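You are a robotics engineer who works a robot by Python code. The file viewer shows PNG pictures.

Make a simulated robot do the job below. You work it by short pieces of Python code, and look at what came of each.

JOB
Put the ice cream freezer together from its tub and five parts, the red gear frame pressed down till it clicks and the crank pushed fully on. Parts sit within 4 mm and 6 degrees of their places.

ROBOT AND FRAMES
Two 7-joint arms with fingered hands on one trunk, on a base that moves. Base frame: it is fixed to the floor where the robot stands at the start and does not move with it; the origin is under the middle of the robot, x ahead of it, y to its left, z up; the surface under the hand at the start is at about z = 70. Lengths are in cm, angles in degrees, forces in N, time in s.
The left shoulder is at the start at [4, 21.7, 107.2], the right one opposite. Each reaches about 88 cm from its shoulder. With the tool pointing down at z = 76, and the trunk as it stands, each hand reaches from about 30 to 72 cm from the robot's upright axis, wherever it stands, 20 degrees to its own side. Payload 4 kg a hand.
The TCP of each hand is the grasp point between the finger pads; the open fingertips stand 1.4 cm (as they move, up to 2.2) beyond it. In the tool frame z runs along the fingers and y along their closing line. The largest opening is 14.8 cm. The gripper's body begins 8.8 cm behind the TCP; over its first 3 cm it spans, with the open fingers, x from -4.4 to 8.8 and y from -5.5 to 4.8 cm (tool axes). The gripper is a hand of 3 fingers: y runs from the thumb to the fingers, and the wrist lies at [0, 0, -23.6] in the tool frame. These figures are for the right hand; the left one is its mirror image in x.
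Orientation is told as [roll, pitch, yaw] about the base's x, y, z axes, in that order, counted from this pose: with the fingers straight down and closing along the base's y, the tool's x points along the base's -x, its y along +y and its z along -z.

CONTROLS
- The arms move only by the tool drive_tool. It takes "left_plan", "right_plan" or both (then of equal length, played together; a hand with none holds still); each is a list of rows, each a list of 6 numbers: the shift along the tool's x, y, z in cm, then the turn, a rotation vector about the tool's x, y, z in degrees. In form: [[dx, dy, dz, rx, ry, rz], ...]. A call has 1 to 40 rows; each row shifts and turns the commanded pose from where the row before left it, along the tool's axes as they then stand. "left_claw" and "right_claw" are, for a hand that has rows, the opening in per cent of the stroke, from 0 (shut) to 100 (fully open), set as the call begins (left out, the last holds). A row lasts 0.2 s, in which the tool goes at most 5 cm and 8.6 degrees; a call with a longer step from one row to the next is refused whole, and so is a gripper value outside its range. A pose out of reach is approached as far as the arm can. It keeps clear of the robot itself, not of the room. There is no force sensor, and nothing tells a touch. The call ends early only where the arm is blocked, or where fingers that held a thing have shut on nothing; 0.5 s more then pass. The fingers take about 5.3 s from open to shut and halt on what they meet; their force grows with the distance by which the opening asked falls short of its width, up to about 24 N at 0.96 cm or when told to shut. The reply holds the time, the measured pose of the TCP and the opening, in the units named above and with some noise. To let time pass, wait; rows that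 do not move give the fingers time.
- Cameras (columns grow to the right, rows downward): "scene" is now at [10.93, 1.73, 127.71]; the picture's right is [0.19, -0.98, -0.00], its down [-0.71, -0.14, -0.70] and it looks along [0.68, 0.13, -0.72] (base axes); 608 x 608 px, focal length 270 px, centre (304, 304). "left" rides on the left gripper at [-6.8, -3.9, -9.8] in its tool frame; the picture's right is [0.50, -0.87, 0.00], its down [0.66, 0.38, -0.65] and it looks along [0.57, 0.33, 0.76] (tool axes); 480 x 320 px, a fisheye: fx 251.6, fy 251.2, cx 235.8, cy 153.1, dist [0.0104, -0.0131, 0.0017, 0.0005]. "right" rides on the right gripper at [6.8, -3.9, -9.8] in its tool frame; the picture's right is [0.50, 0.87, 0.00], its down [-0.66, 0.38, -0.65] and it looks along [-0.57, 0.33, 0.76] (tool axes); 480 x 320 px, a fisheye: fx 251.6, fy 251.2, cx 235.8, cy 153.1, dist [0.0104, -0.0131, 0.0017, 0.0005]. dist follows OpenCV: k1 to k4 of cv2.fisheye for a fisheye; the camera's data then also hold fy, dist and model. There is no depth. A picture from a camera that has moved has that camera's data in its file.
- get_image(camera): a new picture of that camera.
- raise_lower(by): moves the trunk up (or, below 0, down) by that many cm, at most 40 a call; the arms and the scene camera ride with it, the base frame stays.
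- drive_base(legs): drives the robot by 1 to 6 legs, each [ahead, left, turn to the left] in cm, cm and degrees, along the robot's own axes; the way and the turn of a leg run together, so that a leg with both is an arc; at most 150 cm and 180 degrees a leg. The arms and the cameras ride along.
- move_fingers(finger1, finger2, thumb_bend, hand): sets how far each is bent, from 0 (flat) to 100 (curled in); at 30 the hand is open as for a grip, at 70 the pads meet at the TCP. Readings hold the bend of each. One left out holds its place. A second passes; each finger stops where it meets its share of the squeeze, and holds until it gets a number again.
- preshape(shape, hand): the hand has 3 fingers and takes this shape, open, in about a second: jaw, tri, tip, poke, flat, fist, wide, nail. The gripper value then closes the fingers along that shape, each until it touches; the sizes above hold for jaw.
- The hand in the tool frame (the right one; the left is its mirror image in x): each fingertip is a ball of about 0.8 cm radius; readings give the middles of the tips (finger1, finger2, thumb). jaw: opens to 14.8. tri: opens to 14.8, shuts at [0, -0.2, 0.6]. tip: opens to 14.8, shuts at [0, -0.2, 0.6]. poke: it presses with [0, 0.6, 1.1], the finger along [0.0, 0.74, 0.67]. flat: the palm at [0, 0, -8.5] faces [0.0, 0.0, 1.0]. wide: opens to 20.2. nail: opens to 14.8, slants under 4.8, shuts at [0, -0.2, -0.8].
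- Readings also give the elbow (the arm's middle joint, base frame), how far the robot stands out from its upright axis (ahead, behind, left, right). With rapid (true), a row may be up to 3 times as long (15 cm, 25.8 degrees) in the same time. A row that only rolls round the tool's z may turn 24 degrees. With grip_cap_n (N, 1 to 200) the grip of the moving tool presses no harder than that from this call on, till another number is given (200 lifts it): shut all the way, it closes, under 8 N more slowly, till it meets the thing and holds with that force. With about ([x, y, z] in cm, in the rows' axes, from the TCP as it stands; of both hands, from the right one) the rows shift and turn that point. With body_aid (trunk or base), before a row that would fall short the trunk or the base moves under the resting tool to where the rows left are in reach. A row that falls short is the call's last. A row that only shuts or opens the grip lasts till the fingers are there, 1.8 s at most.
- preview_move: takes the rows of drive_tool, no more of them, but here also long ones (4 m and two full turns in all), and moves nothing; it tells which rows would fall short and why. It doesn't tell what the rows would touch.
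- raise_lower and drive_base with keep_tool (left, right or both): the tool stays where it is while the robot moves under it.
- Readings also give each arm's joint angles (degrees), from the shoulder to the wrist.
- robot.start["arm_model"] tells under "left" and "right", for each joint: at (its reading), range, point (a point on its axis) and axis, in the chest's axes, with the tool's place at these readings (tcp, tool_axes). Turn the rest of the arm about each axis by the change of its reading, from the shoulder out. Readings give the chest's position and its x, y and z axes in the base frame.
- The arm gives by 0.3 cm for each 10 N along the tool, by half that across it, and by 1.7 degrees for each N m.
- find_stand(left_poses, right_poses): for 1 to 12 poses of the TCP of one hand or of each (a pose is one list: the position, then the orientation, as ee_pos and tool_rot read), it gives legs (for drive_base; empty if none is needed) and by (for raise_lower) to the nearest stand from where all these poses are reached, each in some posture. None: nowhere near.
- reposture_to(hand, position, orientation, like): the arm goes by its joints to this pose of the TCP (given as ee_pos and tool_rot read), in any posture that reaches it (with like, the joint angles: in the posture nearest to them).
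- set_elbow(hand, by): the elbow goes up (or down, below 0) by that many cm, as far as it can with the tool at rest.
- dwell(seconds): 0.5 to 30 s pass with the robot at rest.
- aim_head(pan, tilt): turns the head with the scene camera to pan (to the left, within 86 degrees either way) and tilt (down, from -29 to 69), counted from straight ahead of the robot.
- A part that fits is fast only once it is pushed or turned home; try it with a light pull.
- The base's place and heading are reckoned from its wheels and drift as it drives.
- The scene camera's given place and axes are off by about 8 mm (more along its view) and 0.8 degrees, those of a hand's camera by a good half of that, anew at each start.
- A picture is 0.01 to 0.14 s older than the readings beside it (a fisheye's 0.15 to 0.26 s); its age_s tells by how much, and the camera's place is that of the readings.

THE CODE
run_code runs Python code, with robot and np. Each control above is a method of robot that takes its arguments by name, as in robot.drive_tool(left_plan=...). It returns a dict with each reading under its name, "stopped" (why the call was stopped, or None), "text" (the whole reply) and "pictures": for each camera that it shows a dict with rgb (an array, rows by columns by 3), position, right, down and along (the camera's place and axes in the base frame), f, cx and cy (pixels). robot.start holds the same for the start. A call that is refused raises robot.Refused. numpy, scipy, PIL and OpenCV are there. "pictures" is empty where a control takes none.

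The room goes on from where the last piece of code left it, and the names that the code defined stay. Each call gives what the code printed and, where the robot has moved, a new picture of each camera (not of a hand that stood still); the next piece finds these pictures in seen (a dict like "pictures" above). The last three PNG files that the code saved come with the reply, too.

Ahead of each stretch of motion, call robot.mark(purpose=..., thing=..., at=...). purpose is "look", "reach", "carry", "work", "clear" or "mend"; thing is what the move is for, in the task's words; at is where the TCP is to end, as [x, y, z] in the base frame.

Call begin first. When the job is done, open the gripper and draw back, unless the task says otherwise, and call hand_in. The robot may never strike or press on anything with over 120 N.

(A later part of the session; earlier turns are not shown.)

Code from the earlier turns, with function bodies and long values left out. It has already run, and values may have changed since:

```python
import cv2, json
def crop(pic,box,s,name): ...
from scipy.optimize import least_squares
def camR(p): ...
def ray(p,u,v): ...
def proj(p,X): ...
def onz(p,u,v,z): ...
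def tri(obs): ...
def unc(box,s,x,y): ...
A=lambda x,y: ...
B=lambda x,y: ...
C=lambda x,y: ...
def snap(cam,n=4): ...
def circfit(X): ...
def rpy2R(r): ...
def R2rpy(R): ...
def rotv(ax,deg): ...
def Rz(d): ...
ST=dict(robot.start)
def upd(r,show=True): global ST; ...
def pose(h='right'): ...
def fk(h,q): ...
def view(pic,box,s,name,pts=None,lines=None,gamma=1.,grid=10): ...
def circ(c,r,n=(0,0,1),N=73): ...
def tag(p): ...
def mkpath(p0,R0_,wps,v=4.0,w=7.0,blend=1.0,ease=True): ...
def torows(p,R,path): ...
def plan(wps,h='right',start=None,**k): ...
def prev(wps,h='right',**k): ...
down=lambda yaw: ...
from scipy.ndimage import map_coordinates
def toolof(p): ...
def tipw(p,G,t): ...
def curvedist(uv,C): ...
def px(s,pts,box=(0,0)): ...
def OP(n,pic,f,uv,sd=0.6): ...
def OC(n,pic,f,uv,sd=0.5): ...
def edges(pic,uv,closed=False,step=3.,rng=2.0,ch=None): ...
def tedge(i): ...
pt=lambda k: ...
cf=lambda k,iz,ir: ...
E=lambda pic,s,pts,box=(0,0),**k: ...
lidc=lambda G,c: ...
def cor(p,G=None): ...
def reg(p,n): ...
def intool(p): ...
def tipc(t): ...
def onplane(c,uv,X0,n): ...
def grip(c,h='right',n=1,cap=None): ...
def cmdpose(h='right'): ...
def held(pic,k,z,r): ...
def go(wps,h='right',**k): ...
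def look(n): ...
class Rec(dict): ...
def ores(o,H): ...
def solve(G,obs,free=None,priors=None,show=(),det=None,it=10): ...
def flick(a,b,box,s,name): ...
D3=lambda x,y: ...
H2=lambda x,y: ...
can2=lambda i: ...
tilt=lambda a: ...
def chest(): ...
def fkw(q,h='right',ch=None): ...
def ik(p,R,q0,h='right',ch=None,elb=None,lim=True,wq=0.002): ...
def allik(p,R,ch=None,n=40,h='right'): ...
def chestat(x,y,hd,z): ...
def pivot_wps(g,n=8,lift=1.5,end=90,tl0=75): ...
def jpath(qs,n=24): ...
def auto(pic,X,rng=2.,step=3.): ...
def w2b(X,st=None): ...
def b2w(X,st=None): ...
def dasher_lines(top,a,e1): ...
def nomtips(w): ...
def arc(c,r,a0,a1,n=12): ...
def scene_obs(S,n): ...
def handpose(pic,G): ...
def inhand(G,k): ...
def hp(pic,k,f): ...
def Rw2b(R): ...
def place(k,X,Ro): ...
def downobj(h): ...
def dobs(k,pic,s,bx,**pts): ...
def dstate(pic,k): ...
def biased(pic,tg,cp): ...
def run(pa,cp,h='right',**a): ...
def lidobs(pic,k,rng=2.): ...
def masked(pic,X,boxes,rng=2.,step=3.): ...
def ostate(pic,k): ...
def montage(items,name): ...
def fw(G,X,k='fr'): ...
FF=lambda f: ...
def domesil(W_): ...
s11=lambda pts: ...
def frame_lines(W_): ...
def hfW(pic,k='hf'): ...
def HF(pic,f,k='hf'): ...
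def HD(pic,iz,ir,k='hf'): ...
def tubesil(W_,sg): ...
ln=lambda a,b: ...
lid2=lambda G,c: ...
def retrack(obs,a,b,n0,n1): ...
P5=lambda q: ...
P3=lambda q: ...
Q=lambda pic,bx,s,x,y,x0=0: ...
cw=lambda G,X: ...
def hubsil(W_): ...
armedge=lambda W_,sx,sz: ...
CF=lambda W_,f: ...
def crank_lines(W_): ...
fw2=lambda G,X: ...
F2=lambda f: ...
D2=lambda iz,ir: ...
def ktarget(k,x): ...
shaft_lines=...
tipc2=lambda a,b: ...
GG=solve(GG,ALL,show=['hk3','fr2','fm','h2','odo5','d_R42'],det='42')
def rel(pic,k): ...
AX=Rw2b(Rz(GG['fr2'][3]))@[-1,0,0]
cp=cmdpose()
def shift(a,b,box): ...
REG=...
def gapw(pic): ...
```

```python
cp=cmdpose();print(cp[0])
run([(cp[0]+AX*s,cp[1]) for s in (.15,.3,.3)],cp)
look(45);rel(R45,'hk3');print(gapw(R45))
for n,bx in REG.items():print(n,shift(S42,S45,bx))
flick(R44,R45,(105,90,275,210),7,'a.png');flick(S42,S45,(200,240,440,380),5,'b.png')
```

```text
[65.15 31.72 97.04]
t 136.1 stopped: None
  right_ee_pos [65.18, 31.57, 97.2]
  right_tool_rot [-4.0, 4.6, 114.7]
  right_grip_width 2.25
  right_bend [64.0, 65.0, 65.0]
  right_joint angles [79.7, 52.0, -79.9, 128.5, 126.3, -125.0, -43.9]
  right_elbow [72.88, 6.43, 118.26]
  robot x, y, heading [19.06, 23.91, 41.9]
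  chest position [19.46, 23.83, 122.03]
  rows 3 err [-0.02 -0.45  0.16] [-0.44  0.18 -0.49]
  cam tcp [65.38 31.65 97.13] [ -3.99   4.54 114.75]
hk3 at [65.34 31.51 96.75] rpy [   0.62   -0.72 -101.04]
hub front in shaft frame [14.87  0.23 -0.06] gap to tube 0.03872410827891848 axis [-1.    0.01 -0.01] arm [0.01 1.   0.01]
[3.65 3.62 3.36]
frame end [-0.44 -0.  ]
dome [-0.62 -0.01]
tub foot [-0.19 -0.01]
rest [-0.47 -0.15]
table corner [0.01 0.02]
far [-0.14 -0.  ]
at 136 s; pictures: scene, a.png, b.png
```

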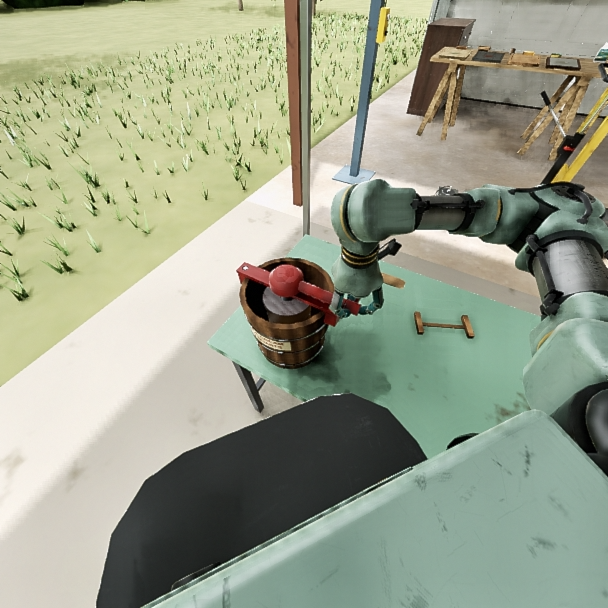

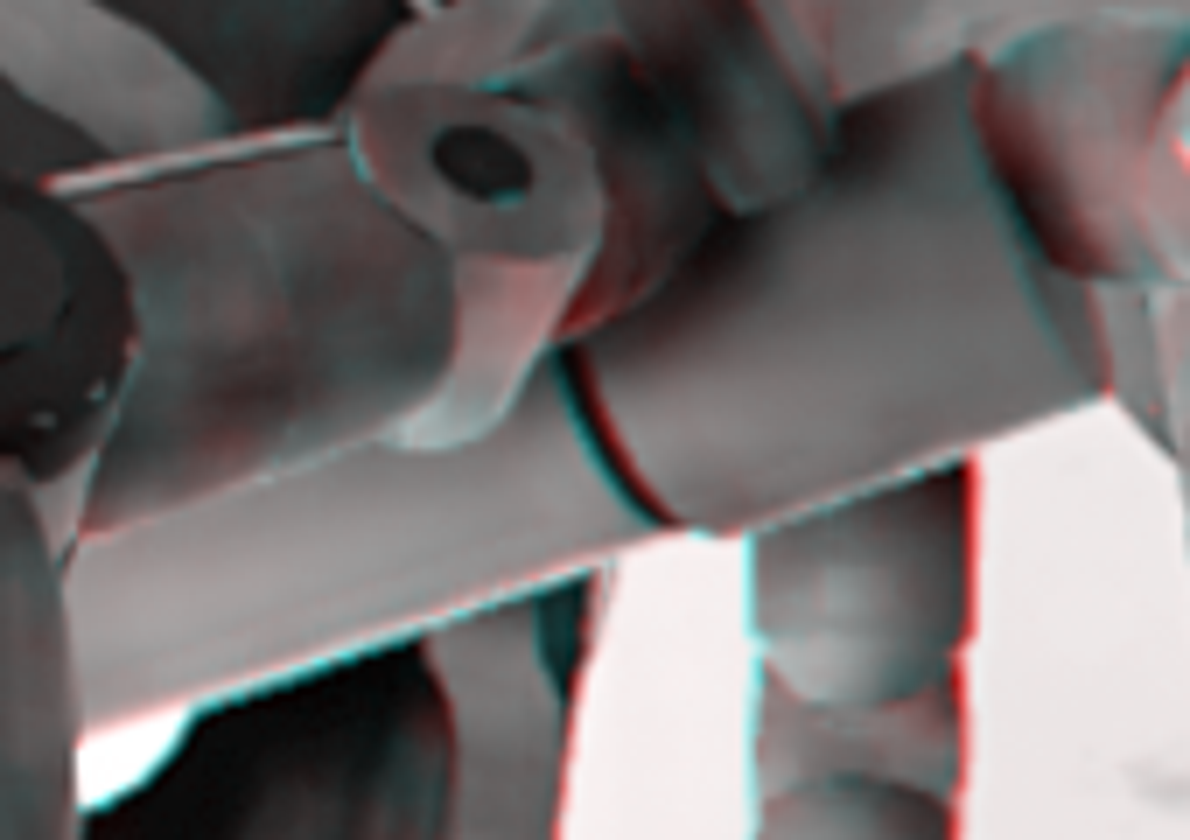

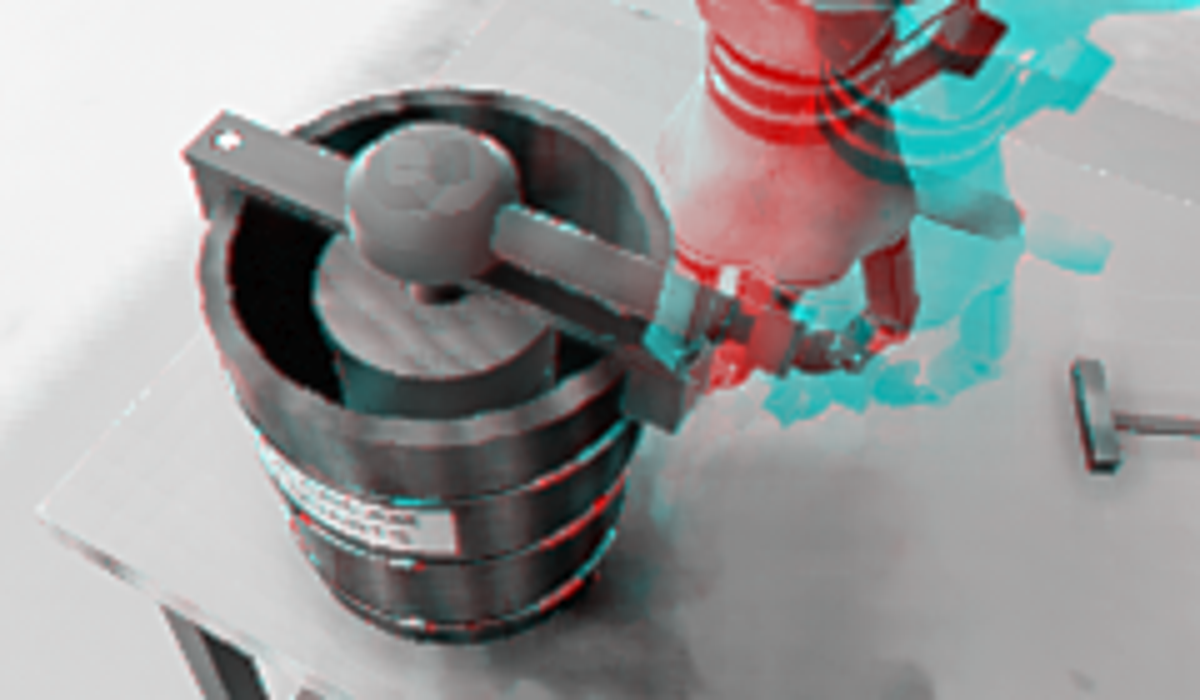

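```python
cp=cmdpose();print(cp[0])
run([(cp[0]-AX*s,cp[1]) for s in (.35,.65,.85,1.0)],cp)
look(46);rel(R46,'hk3');print(gapw(R46))
for n,bx in REG.items():print(n,shift(S42,S46,bx))
flick(R45,R46,(105,90,275,210),7,'a.png')
montage([(q,(175,130,220,175),10,dict(gamma=.6)) for q in (R44,R45,R46)],'b.png')
```

```text
[65.21 32.03 97.  ]
t 137.4 stopped: None
  right_ee_pos [64.95, 31.11, 97.08]
  right_tool_rot [-4.5, 4.3, 115.0]
  right_grip_width 2.22
  right_bend [65.0, 65.0, 65.0]
  right_joint angles [79.5, 53.2, -79.7, 130.3, 125.7, -124.6, -43.9]
  right_elbow [72.85, 5.97, 118.17]
  robot x, y, heading [19.06, 23.94, 41.9]
  chest position [19.56, 24.1, 122.17]
  rows 4 err [-0.08  0.07  0.08] [ 0.04 -0.14 -0.16]
  cam tcp [65.12 31.14 97.09] [ -4.48   4.35 114.93]
hk3 at [65.08 31.   96.72] rpy [   0.91   -0.28 -100.82]
hub front in shaft frame [15.42  0.06 -0.08] gap to tube 0.586028689289547 axis [-1.  0. -0.] arm [0.   1.   0.02]
[1.17 1.29 0.89]
frame end [0.1 0. ]
dome [0.07 0.04]
tub foot [0.01 0.03]
rest [0.04 0.03]
table corner [-0.02  0.01]
far [ 0.04 -0.05]
at 137 s; pictures: scene, right, a.png, b.png
```

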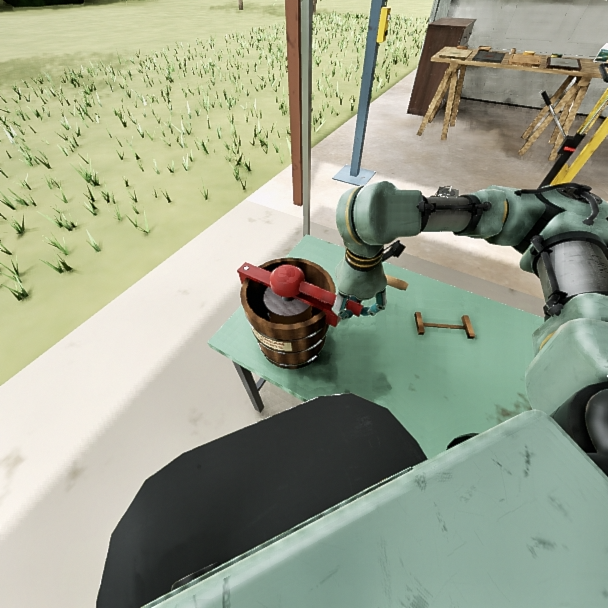

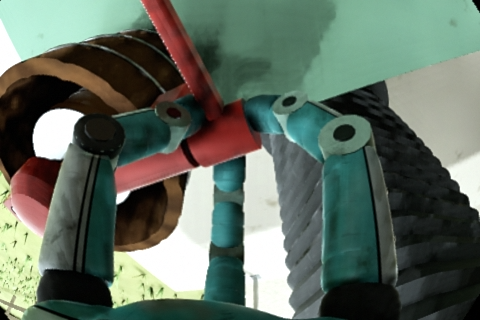

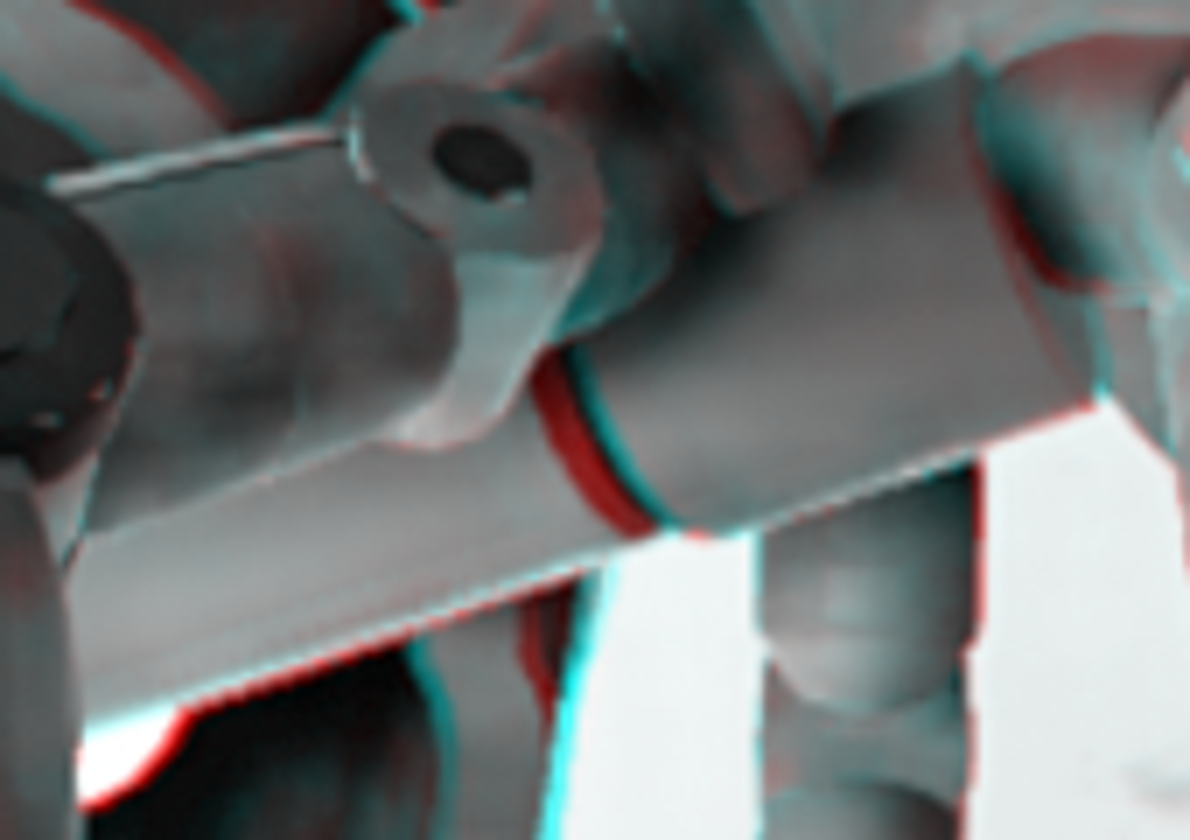

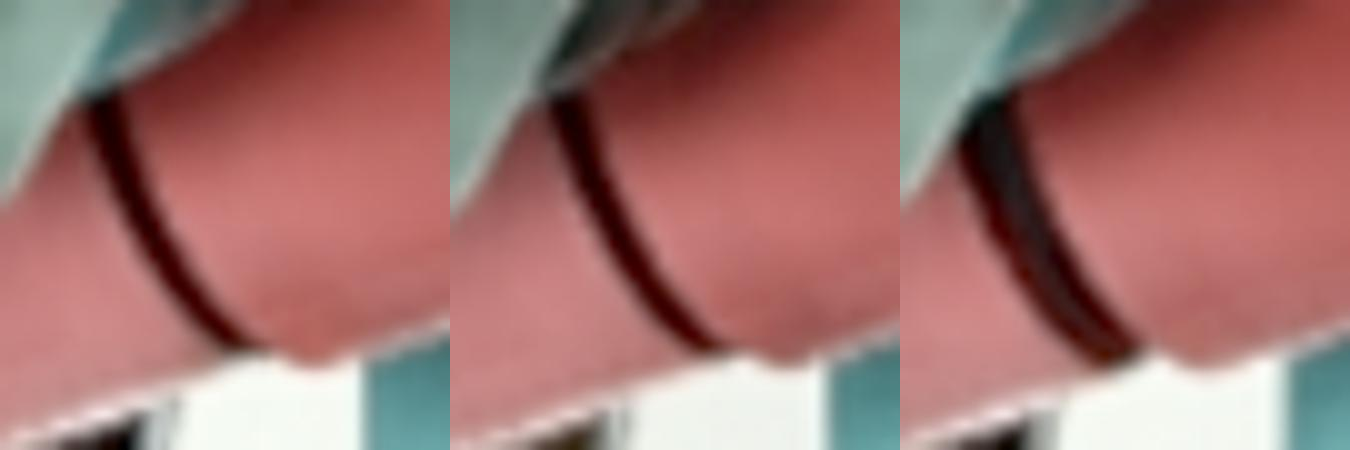

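```python
robot.mark(purpose='work',thing='crank',at=[65.15,31.45,97.15])
cp=cmdpose();print(cp[0]);C0=cp[0].copy()
run([(cp[0]-AX*s,cp[1]) for s in (.5,1.2,1.8,2.15,2.15,1.85,1.55,1.25,1.0)],cp)
look(47);rel(R47,'hk3');print(ST['right_fingertips'])
view(cor(R47),(105,90,275,210),7,'a.png',gamma=.7,lines=shaft_lines()[1:2]+crank_lines(hfW(R47,'hk3')))
```

```text
[65.04 31.1  97.03]
t 139.8 stopped: None
  right_ee_pos [64.93, 30.1, 97.13]
  right_tool_rot [-4.6, 4.3, 115.0]
  right_grip_width 2.29
  right_bend [65.0, 65.0, 64.0]
  right_joint angles [79.4, 54.7, -79.8, 131.8, 125.5, -124.2, -44.0]
  right_elbow [72.73, 5.04, 118.2]
  robot x, y, heading [19.06, 23.94, 41.9]
  chest position [19.38, 24.02, 122.13]
  rows 9 err [ 0.07 -0.01  0.1 ] [ 0.08 -0.24 -0.15]
  cam tcp [64.9  30.23 97.09] [ -4.5    4.37 114.95]
hk3 at [64.85 30.09 96.71] rpy [   0.94   -0.29 -100.81]
hub front in shaft frame [16.36  0.01 -0.08] gap to tube 1.525457901293679 axis [-1.  0. -0.] arm [0.   1.   0.02]
[[1.63, 0.99, 0.53], [-1.45, 1.05, 0.37], [-0.04, -1.78, 0.59]]
at 140 s; pictures: scene, right, a.png
```

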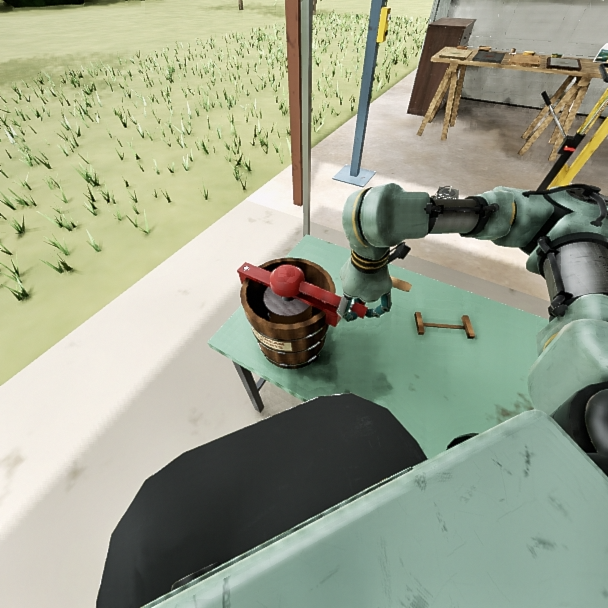

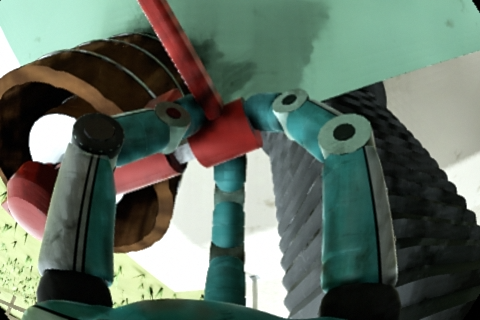

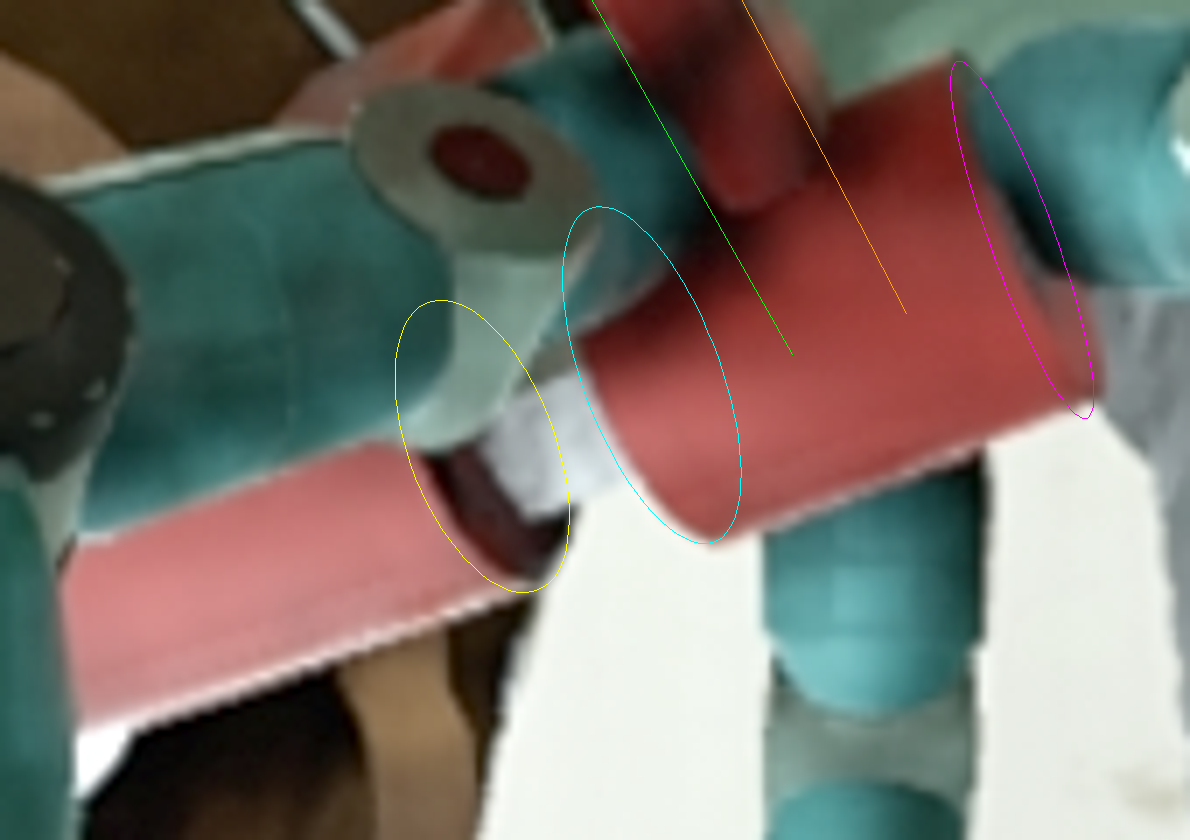

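```python
import inspect
cp=cmdpose(); print(cp[0], (cp[0]-C0)@AX, AX, C0)
print(REG)
```

```text
[64.87 30.1  97.  ] -1.0136071756494647 [0.18 0.98 0.  ] [65.04 31.1  97.03]
{'frame end': (232, 257, 268, 282), 'dome': (266, 258, 310, 298), 'tub foot': (262, 356, 322, 373), 'rest': (408, 306, 480, 344), 'table corner': (204, 325, 235, 356), 'far': (325, 150, 380, 192)}
at 140 s; pictures: scene
```

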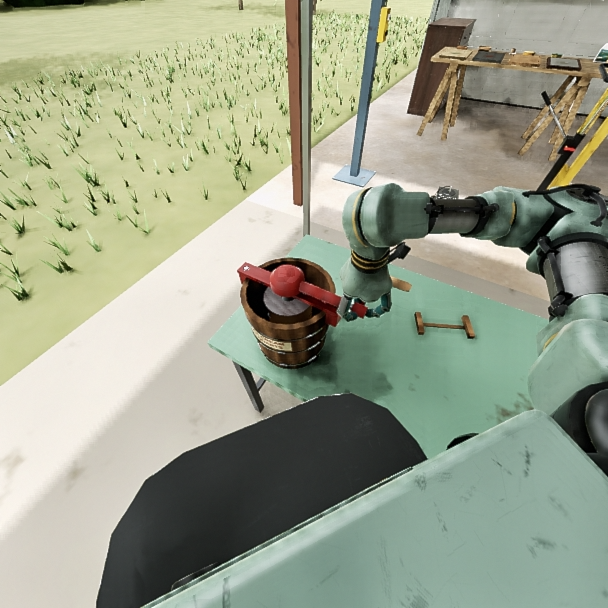

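```python
robot.mark(purpose='work',thing='crank',at=[float(v) for v in C0+0.35*AX])
cp=cmdpose();Rc=cp[1]
r=run([(C0+s*AX,Rc) for s in (-0.65,-0.3,0.0,0.25,0.5,0.7,0.9,1.05,1.15,1.15)],cp)
look(48)
print(pose()[0],(pose()[0]-C0)@AX,ST['right_tool_rot'])
rel(R48,'hk3');print(gapw(R48),gapw(R45))
for k in REG: print(k,shift(S42,S48,REG[k]))
montage([(R45,(165,125,225,185),9,dict()),(R48,(165,125,225,185),9,dict())],'m.png')
```

```text
t 142.0 stopped: None
  right_ee_pos [65.3, 31.55, 97.1]
  right_tool_rot [-4.0, 4.8, 114.7]
  right_grip_width 2.29
  right_bend [64.0, 65.0, 65.0]
  right_joint angles [80.2, 51.9, -80.5, 128.4, 126.1, -124.6, -44.1]
  right_elbow [73.26, 6.67, 118.31]
  robot x, y, heading [19.06, 23.91, 41.9]
  chest position [19.41, 23.79, 122.12]
  rows 10 err [ 0.05 -0.68  0.07] [-0.62  0.11 -0.5 ]
  cam tcp [65.29 31.56 97.09] [ -4.08   4.76 114.62]
[65.3  31.55 97.1 ] 0.4924363030433769 [-4.0, 4.8, 114.7]
hk3 at [65.25 31.42 96.72] rpy [   0.82   -0.84 -101.16]
hub front in shaft frame [14.97  0.17 -0.1 ] gap to tube 0.14151587955942624 axis [-1.    0.01 -0.01] arm [0.01 1.   0.01]
[3.59 3.85 3.56] [3.65 3.62 3.36]
frame end [-0.54  0.  ]
dome [-0.66 -0.02]
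tub foot [-0.18 -0.01]
rest [-0.59 -0.21]
table corner [0.01 0.01]
far [-0.13  0.  ]
at 142 s; pictures: scene, right, m.png
```

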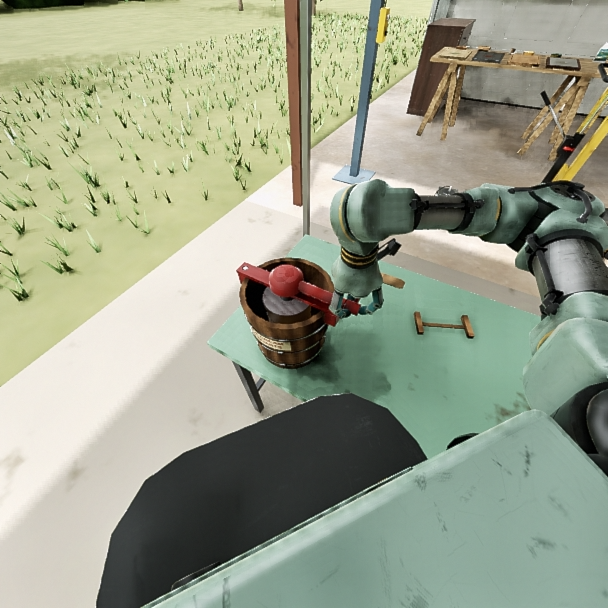

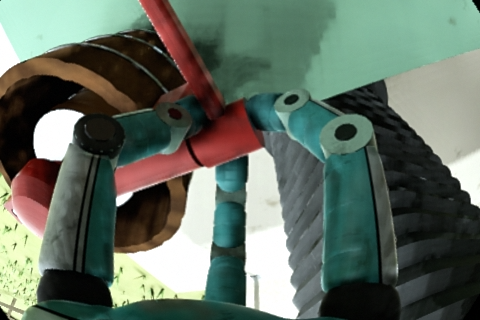

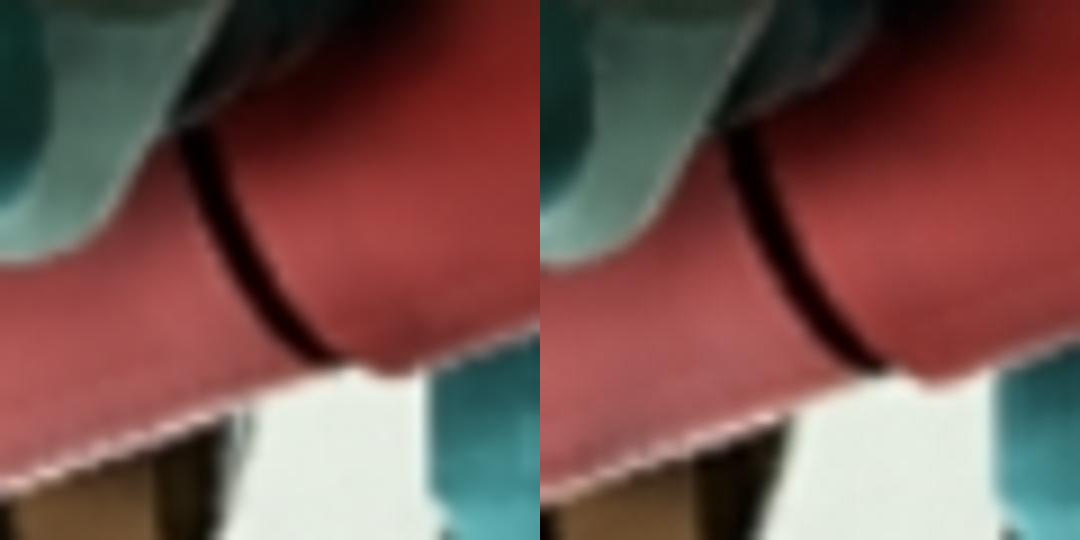

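```python
REG2=dict(REG);REG2.update({'label':(252,325,298,355),'rimL':(238,285,262,320),'rimfar':(300,257,330,280),'rimnear':(265,315,310,330)})
for nm in ('S43','S44','S45','S46','S47','S48'):
    print(nm,{k:np.round(shift(S42,globals()[nm],REG2[k]),2).tolist() for k in REG2})
for nm in ('R43','R44','R45','R46','R47','R48'):
    p,R=toolof(globals()[nm]);print(nm,p,(p-C0)@AX,R2rpy(R),gapw(globals()[nm]))
montage([(S47,(220,240,400,390),4,dict()),(S48,(220,240,400,390),4,dict())],'m.png')
```

```text
S43 {'frame end': [0.01, 0.0], 'dome': [-0.0, -0.0], 'tub foot': [0.01, 0.01], 'rest': [0.02, 0.01], 'table corner': [0.01, 0.0], 'far': [0.02, 0.0], 'label': [0.02, -0.01], 'rimL': [0.01, 0.02], 'rimfar': [0.01, 0.0], 'rimnear': [0.01, 0.01]}
S44 {'frame end': [-0.26, 0.0], 'dome': [-0.41, -0.02], 'tub foot': [0.0, 0.01], 'rest': [-0.28, -0.09], 'table corner': [-0.03, 0.03], 'far': [-0.14, -0.0], 'label': [-0.18, 0.0], 'rimL': [-0.3, 0.01], 'rimfar': [-0.29, 0.0], 'rimnear': [-0.27, -0.11]}
S45 {'frame end': [-0.44, -0.0], 'dome': [-0.62, -0.01], 'tub foot': [-0.19, -0.01], 'rest': [-0.47, -0.15], 'table corner': [0.01, 0.02], 'far': [-0.14, -0.0], 'label': [-0.43, -0.15], 'rimL': [-0.61, 0.0], 'rimfar': [-0.42, 0.04], 'rimnear': [-0.48, -0.2]}
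S46 {'frame end': [0.1, 0.0], 'dome': [0.07, 0.04], 'tub foot': [0.01, 0.03], 'rest': [0.04, 0.03], 'table corner': [-0.02, 0.01], 'far': [0.04, -0.05], 'label': [0.05, 0.01], 'rimL': [0.16, 0.01], 'rimfar': [0.03, 0.0], 'rimnear': [0.17, 0.06]}
S47 {'frame end': [0.1, -0.0], 'dome': [0.08, 0.02], 'tub foot': [0.01, 0.01], 'rest': [0.03, 0.02], 'table corner': [0.02, 0.01], 'far': [0.12, 0.0], 'label': [0.07, -0.02], 'rimL': [0.1, -0.01], 'rimfar': [0.09, 0.0], 'rimnear': [0.05, 0.0]}
S48 {'frame end': [-0.54, 0.0], 'dome': [-0.66, -0.02], 'tub foot': [-0.18, -0.01], 'rest': [-0.59, -0.21], 'table corner': [0.01, 0.01], 'far': [-0.13, 0.0], 'label': [-0.4, -0.11], 'rimL': [-0.63, 0.0], 'rimfar': [-0.49, 0.06], 'rimnear': [-0.57, -0.2]}
R43 [64.92 30.12 97.16] -0.9798027557815552 [ -4.33   4.18 114.99] [ 0.1  -0.31  0.1 ]
R44 [65.08 31.48 97.17] 0.38119013660156703 [ -4.16   4.4  114.94] [3.61 3.54 3.21]
R45 [65.38 31.65 97.13] 0.6064635845498246 [ -3.99   4.54 114.75] [3.65 3.62 3.36]
R46 [65.12 31.14 97.09] 0.05631369283923144 [ -4.48   4.35 114.93] [1.17 1.29 0.89]
R47 [64.9  30.23 97.09] -0.8829531844653598 [ -4.5    4.37 114.95] [-0.86  0.11  0.17]
R48 [65.29 31.56 97.09] 0.5044194330718735 [ -4.08   4.76 114.62] [3.59 3.85 3.56]
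at 142 s; pictures: m.png
```

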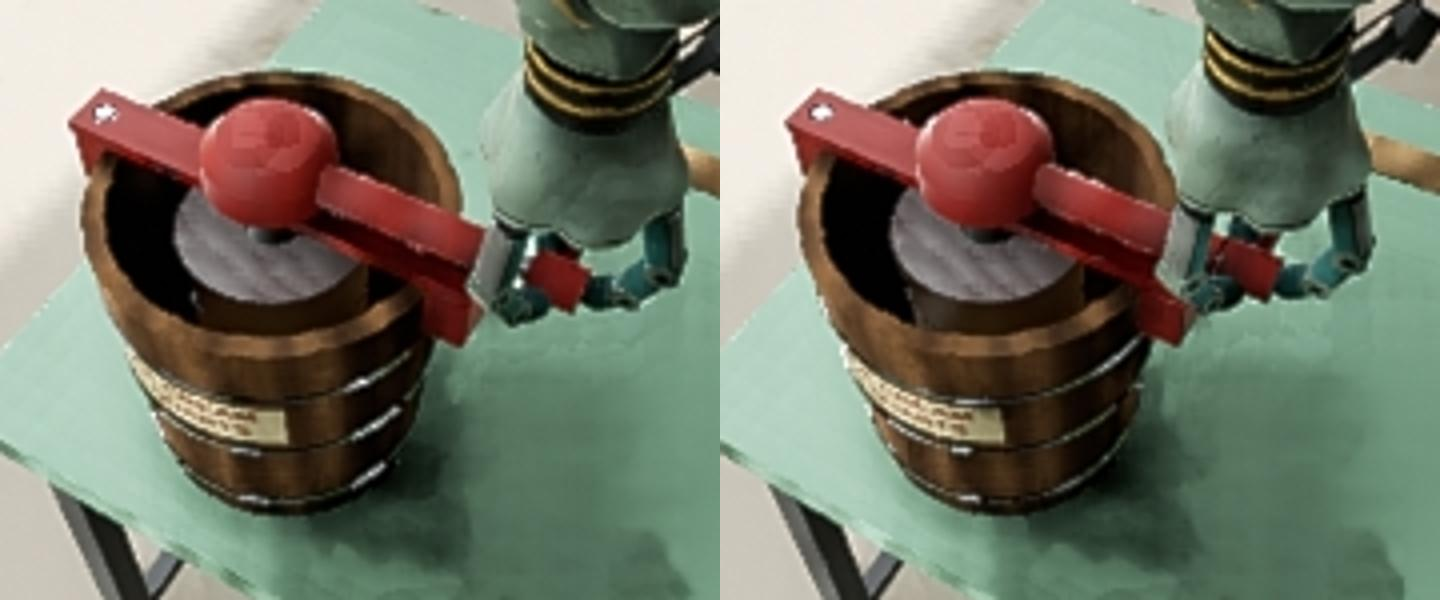

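```python
cp=cmdpose()
r=run([(C0+s*AX,Rc) for s in (1.3,1.45,1.55,1.55)],cp)
look(49)
print(pose()[0],(pose()[0]-C0)@AX,ST['right_tool_rot'],ST['right_fingertips'])
rel(R49,'hk3');print(gapw(R49),gapw(R48))
print({k:np.round(shift(S42,S49,REG2[k]),2).tolist() for k in REG2})
montage([(R48,(165,90,275,185),6,dict()),(R49,(165,90,275,185),6,dict())],'m.png')
```

```text
t 142.8 stopped: None
  right_ee_pos [65.14, 32.01, 97.13]
  right_tool_rot [-3.8, 4.7, 114.7]
  right_grip_width 2.28
  right_bend [64.0, 65.0, 65.0]
  right_joint angles [80.4, 51.1, -80.7, 127.6, 126.3, -124.7, -44.1]
  right_elbow [73.0, 7.22, 118.32]
  robot x, y, heading [19.06, 23.92, 41.9]
  chest position [19.39, 23.79, 122.12]
  rows 4 err [-0.18 -0.61  0.1 ] [-0.61  0.33 -0.52]
  cam tcp [65.18 31.92 97.11] [ -3.76   4.74 114.82]
[65.14 32.01 97.13] 0.9161233400786468 [-3.8, 4.7, 114.7] [[1.64, 1.13, 0.47], [-1.4, 1.47, 0.44], [0.03, -1.46, 0.43]]
hk3 at [65.13 31.78 96.74] rpy [   0.54   -1.01 -100.99]
hub front in shaft frame [14.64 -0.02 -0.08] gap to tube -0.19146967448740249 axis [-1.    0.01 -0.02] arm [0.01 1.   0.01]
[1.1  0.63 2.01] [3.59 3.85 3.56]
{'frame end': [-1.64, -0.37], 'dome': [-2.24, -0.3], 'tub foot': [-1.68, -0.41], 'rest': [-0.37, -0.13], 'table corner': [0.01, 0.02], 'far': [-0.04, -0.07], 'label': [-1.78, -0.49], 'rimL': [-2.15, -0.17], 'rimfar': [-1.64, -0.02], 'rimnear': [-2.54, -0.68]}
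at 143 s; pictures: scene, right, m.png
```

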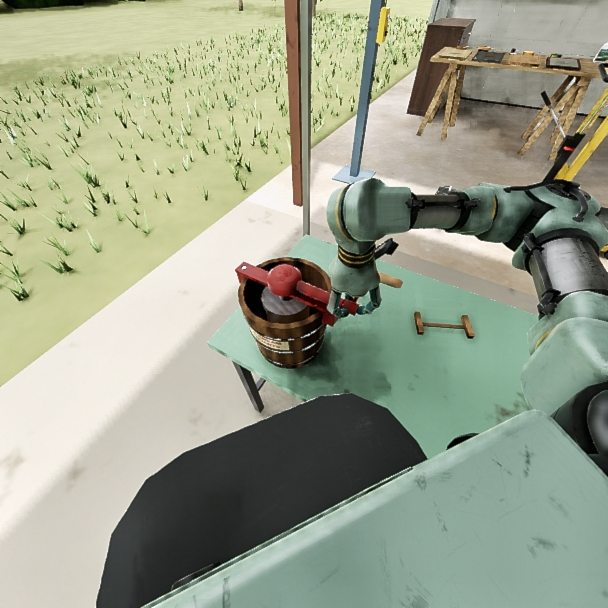

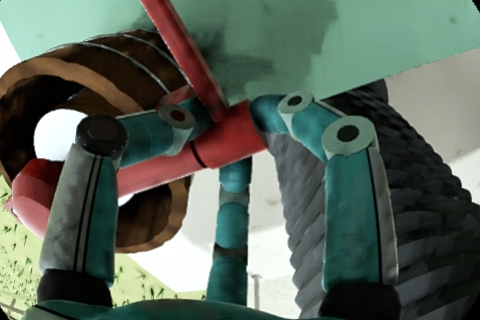

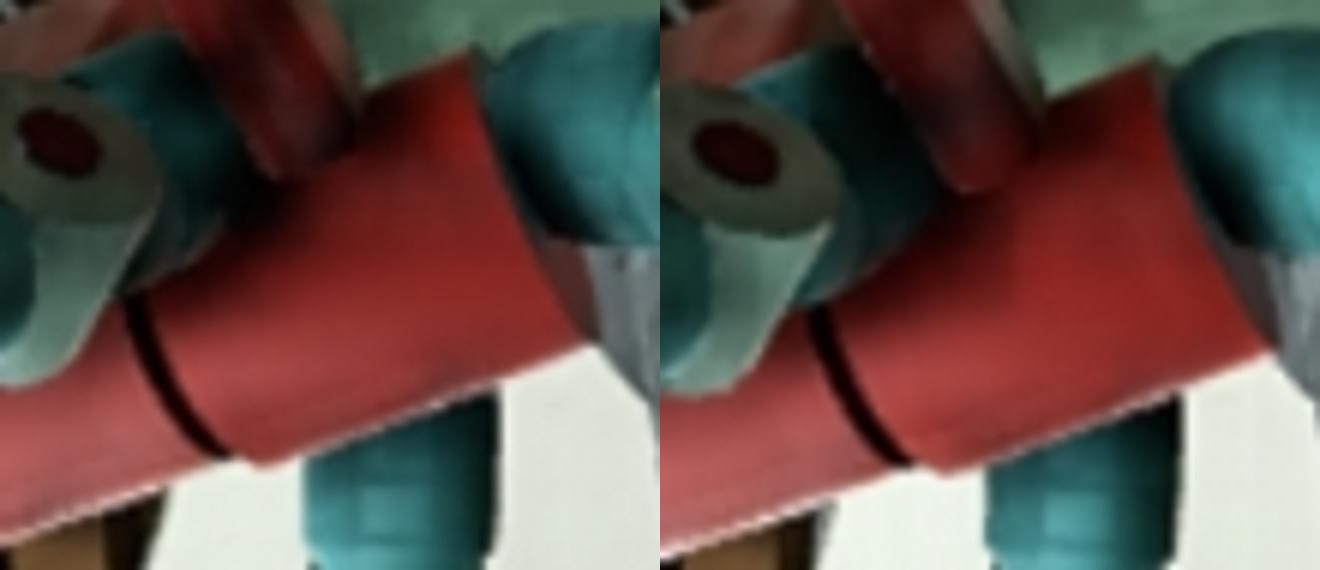

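```python
robot.mark(purpose='work',thing='crank',at=[float(v) for v in C0+0.7*AX])
cp=cmdpose()
r=run([(C0+s*AX,Rc) for s in (1.25,0.95,0.75,0.6,0.5)],cp)
look(50)
print(pose()[0],(pose()[0]-C0)@AX,ST['right_tool_rot'],ST['right_fingertips'])
print({k:np.round(shift(S42,S50,REG2[k]),2).tolist() for k in REG2})
montage([(R49,(165,90,275,185),5,dict()),(R50,(165,90,275,185),5,dict()),(R46,(165,90,275,185),5,dict())],'m.png')
```

```text
t 145.0 stopped: None
  right_ee_pos [65.07, 31.68, 97.15]
  right_tool_rot [-4.3, 4.4, 115.0]
  right_grip_width 2.28
  right_bend [64.0, 65.0, 65.0]
  right_joint angles [80.0, 52.4, -80.3, 129.3, 125.5, -124.1, -44.2]
  right_elbow [72.98, 6.8, 118.32]
  robot x, y, heading [19.06, 23.92, 41.9]
  chest position [19.46, 24.04, 122.19]
  rows 5 err [-0.06  0.09  0.12] [-0.13  0.01 -0.18]
  cam tcp [65.21 31.69 97.11] [ -4.31   4.38 115.07]
[65.07 31.68 97.15] 0.5789133743219681 [-4.3, 4.4, 115.0] [[1.59, 1.06, 0.54], [-1.41, 1.29, 0.38], [0.02, -1.64, 0.47]]
{'frame end': [-1.18, -0.46], 'dome': [-1.46, -0.28], 'tub foot': [-0.5, -0.05], 'rest': [0.01, 0.01], 'table corner': [0.02, 0.02], 'far': [-0.02, -0.03], 'label': [-0.72, -0.14], 'rimL': [-1.6, -0.13], 'rimfar': [-0.91, -0.01], 'rimnear': [-1.23, -0.44]}
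at 145 s; pictures: scene, right, m.png
```

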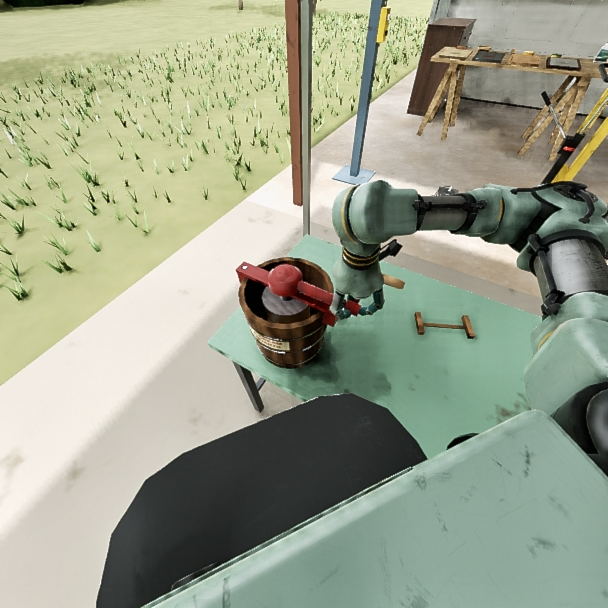

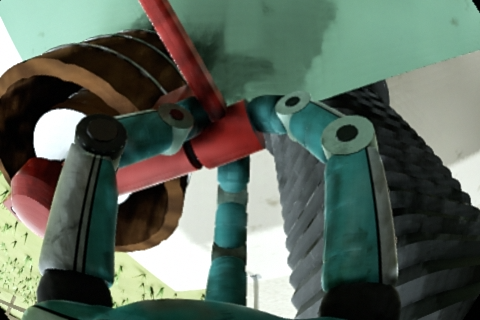

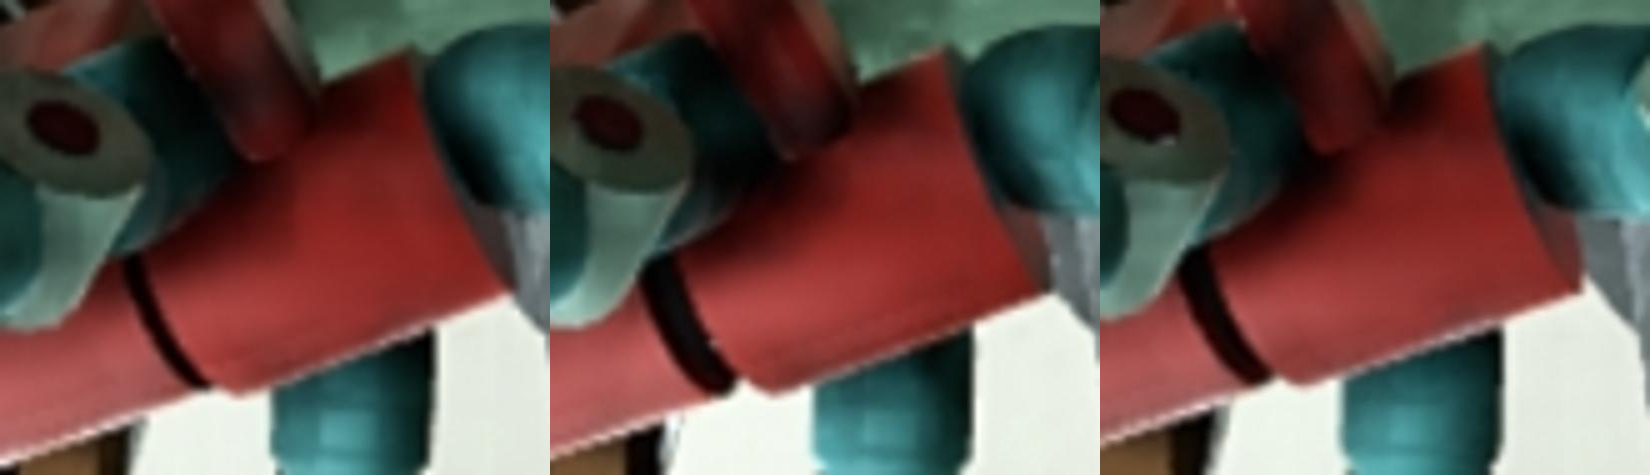

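```python
for n in range(30,36):
    p,R=toolof(globals()['R%d'%n]);print(n,p,R2rpy(R))
montage([(globals()['R%d'%n],(0,0,480,320),1.3,dict()) for n in (32,33,34)],'m.png')
montage([(globals()['S%d'%n],(150,150,450,450),2,dict()) for n in (32,33,34)],'m2.png')
import os;print(os.getcwd(),sorted(os.listdir('.'))[:80])
```

```text
30 [68.35 47.51 99.99] [ 0.16  0.11 34.  ]
31 [68.44 47.36 97.44] [-0.23  0.2  34.09]
32 [68.24 47.42 96.47] [-0.4   0.29 34.41]
33 [68.19 47.38 96.26] [-0.4   0.16 34.21]
34 [68.07 47.42 96.43] [-0.49  0.6  34.38]
35 [ 68.12  47.48 104.77] [-0.52  0.39 34.33]
Traceback (most recent call last):
  File "code83", line 3, in <module>
    montage([(globals()['R%d'%n],(0,0,480,320),1.3,dict()) for n in (32,33,34)],'m.png')
    ~~~~~~~^^^^^^^^^^^^^^^^^^^^^^^^^^^^^^^^^^^^^^^^^^^^^^^^^^^^^^^^^^^^^^^^^^^^^^^^^^^^^
  File "code47", line 5, in montage
    view(pic,box,s,'_t.jpg',**k);ims.append(Image.open('_t.jpg').copy())
    ~~~~^^^^^^^^^^^^^^^^^^^^^^^^
  File "code7", line 5, in view
    im=Image.fromarray(a).crop(box); im=im.resize((im.width*s,im.height*s),Image.BICUBIC)
                                        ~~~~~~~~~^^^^^^^^^^^^^^^^^^^^^^^^^^^^^^^^^^^^^^^^
TypeError: 'float' object cannot be interpreted as an integer
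at 145 s; pictures: none, as the robot has not moved
```

```python
montage([(globals()['R%d'%n],(0,0,480,320),1,dict()) for n in (31,32,33,34)],'m.png')
montage([(globals()['S%d'%n],(200,200,420,400),3,dict()) for n in (32,33,35)],'m2.png')
view(R42,(60,60,300,260),5,'m3.png')
```

```text
at 145 s; pictures: m.png, m2.png, m3.png
```

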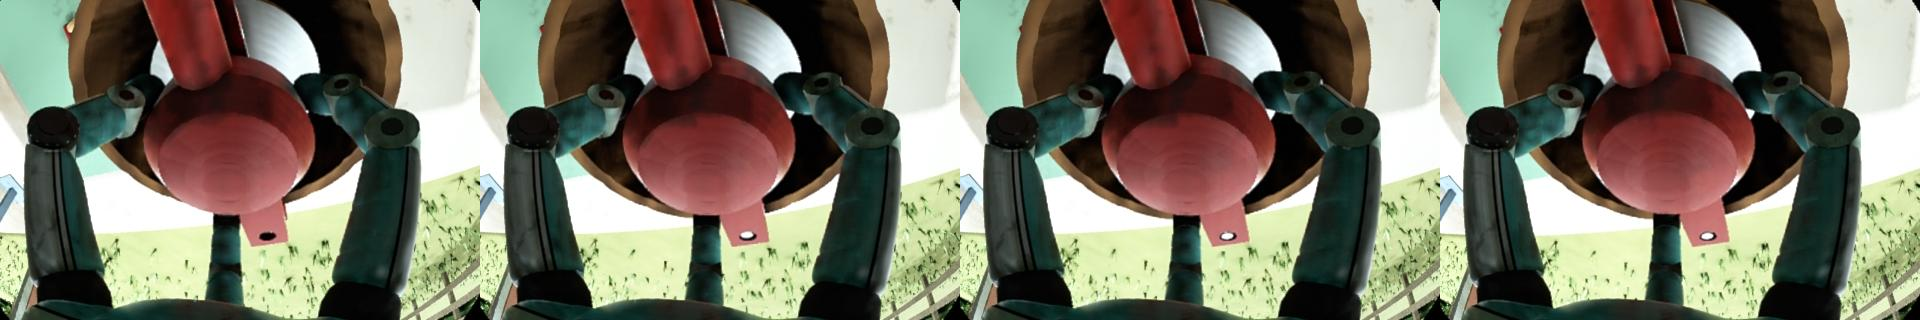

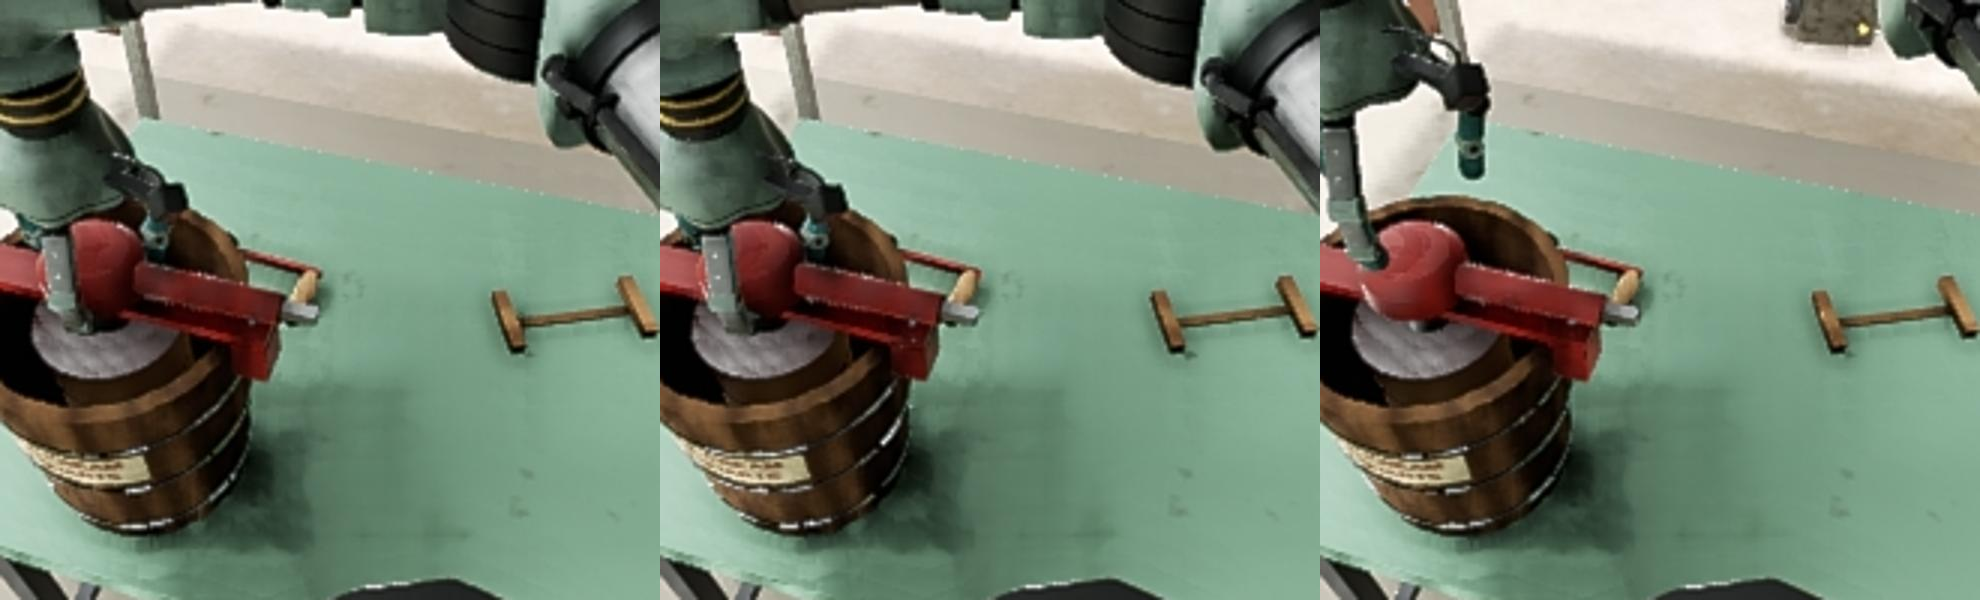

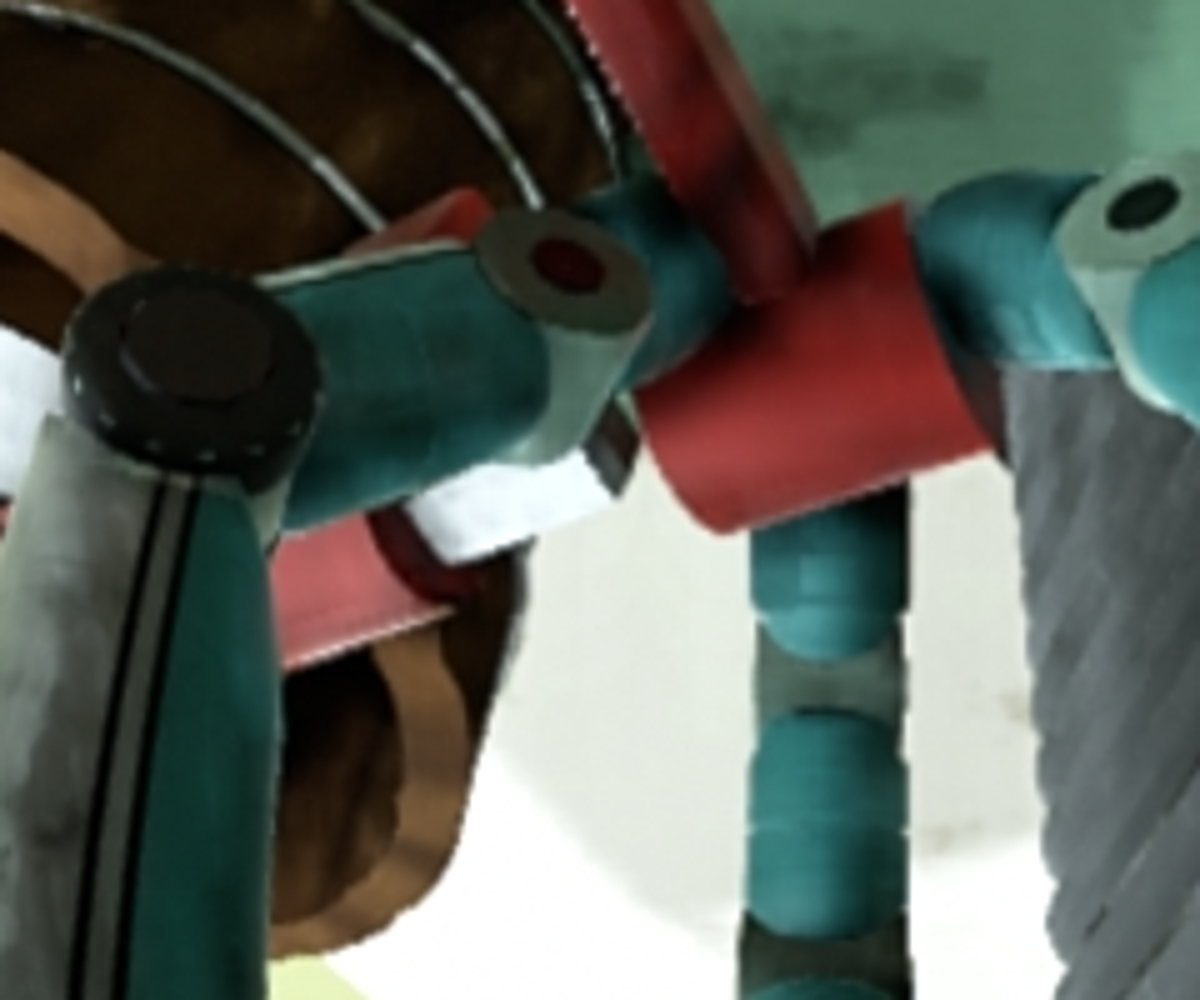

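```python
robot.mark(purpose='work',thing='crank',at=[float(v) for v in C0+0.85*AX])
cp=cmdpose()
r=run([(C0+s*AX,Rc) for s in (0.75,1.0,1.25,1.45,1.45,1.45,1.45,1.2,0.95)],cp)
look(51)
print(pose()[0],(pose()[0]-C0)@AX,ST['right_tool_rot'],ST['right_fingertips'])
print({k:np.round(shift(S50,S51,REG2[k]),2).tolist() for k in REG2})
montage([(R49,(165,90,275,185),6,dict()),(R51,(165,90,275,185),6,dict())],'m.png')
```

```text
t 147.1 stopped: None
  right_ee_pos [65.26, 31.97, 97.18]
  right_tool_rot [-4.1, 4.5, 114.9]
  right_grip_width 2.29
  right_bend [64.0, 65.0, 65.0]
  right_joint angles [78.8, 51.7, -78.8, 128.4, 126.3, -125.7, -43.7]
  right_elbow [73.07, 7.09, 117.71]
  robot x, y, heading [19.06, 23.94, 41.9]
  chest position [19.42, 23.99, 122.22]
  rows 9 err [ 0.05 -0.06  0.15] [-0.31  0.14 -0.29]
  cam tcp [65.19 31.96 97.24] [ -4.15   4.39 115.04]
[65.26 31.97 97.18] 0.8983764690037122 [-4.1, 4.5, 114.9] [[1.58, 1.12, 0.49], [-1.41, 1.29, 0.38], [0.03, -1.51, 0.45]]
{'frame end': [0.12, 0.03], 'dome': [0.01, 0.03], 'tub foot': [0.03, -0.0], 'rest': [0.02, 0.05], 'table corner': [0.03, -0.24], 'far': [0.05, -0.0], 'label': [0.09, -0.05], 'rimL': [0.12, -0.01], 'rimfar': [0.01, 0.01], 'rimnear': [0.02, 0.01]}
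at 147 s; pictures: scene, right, m.png
```

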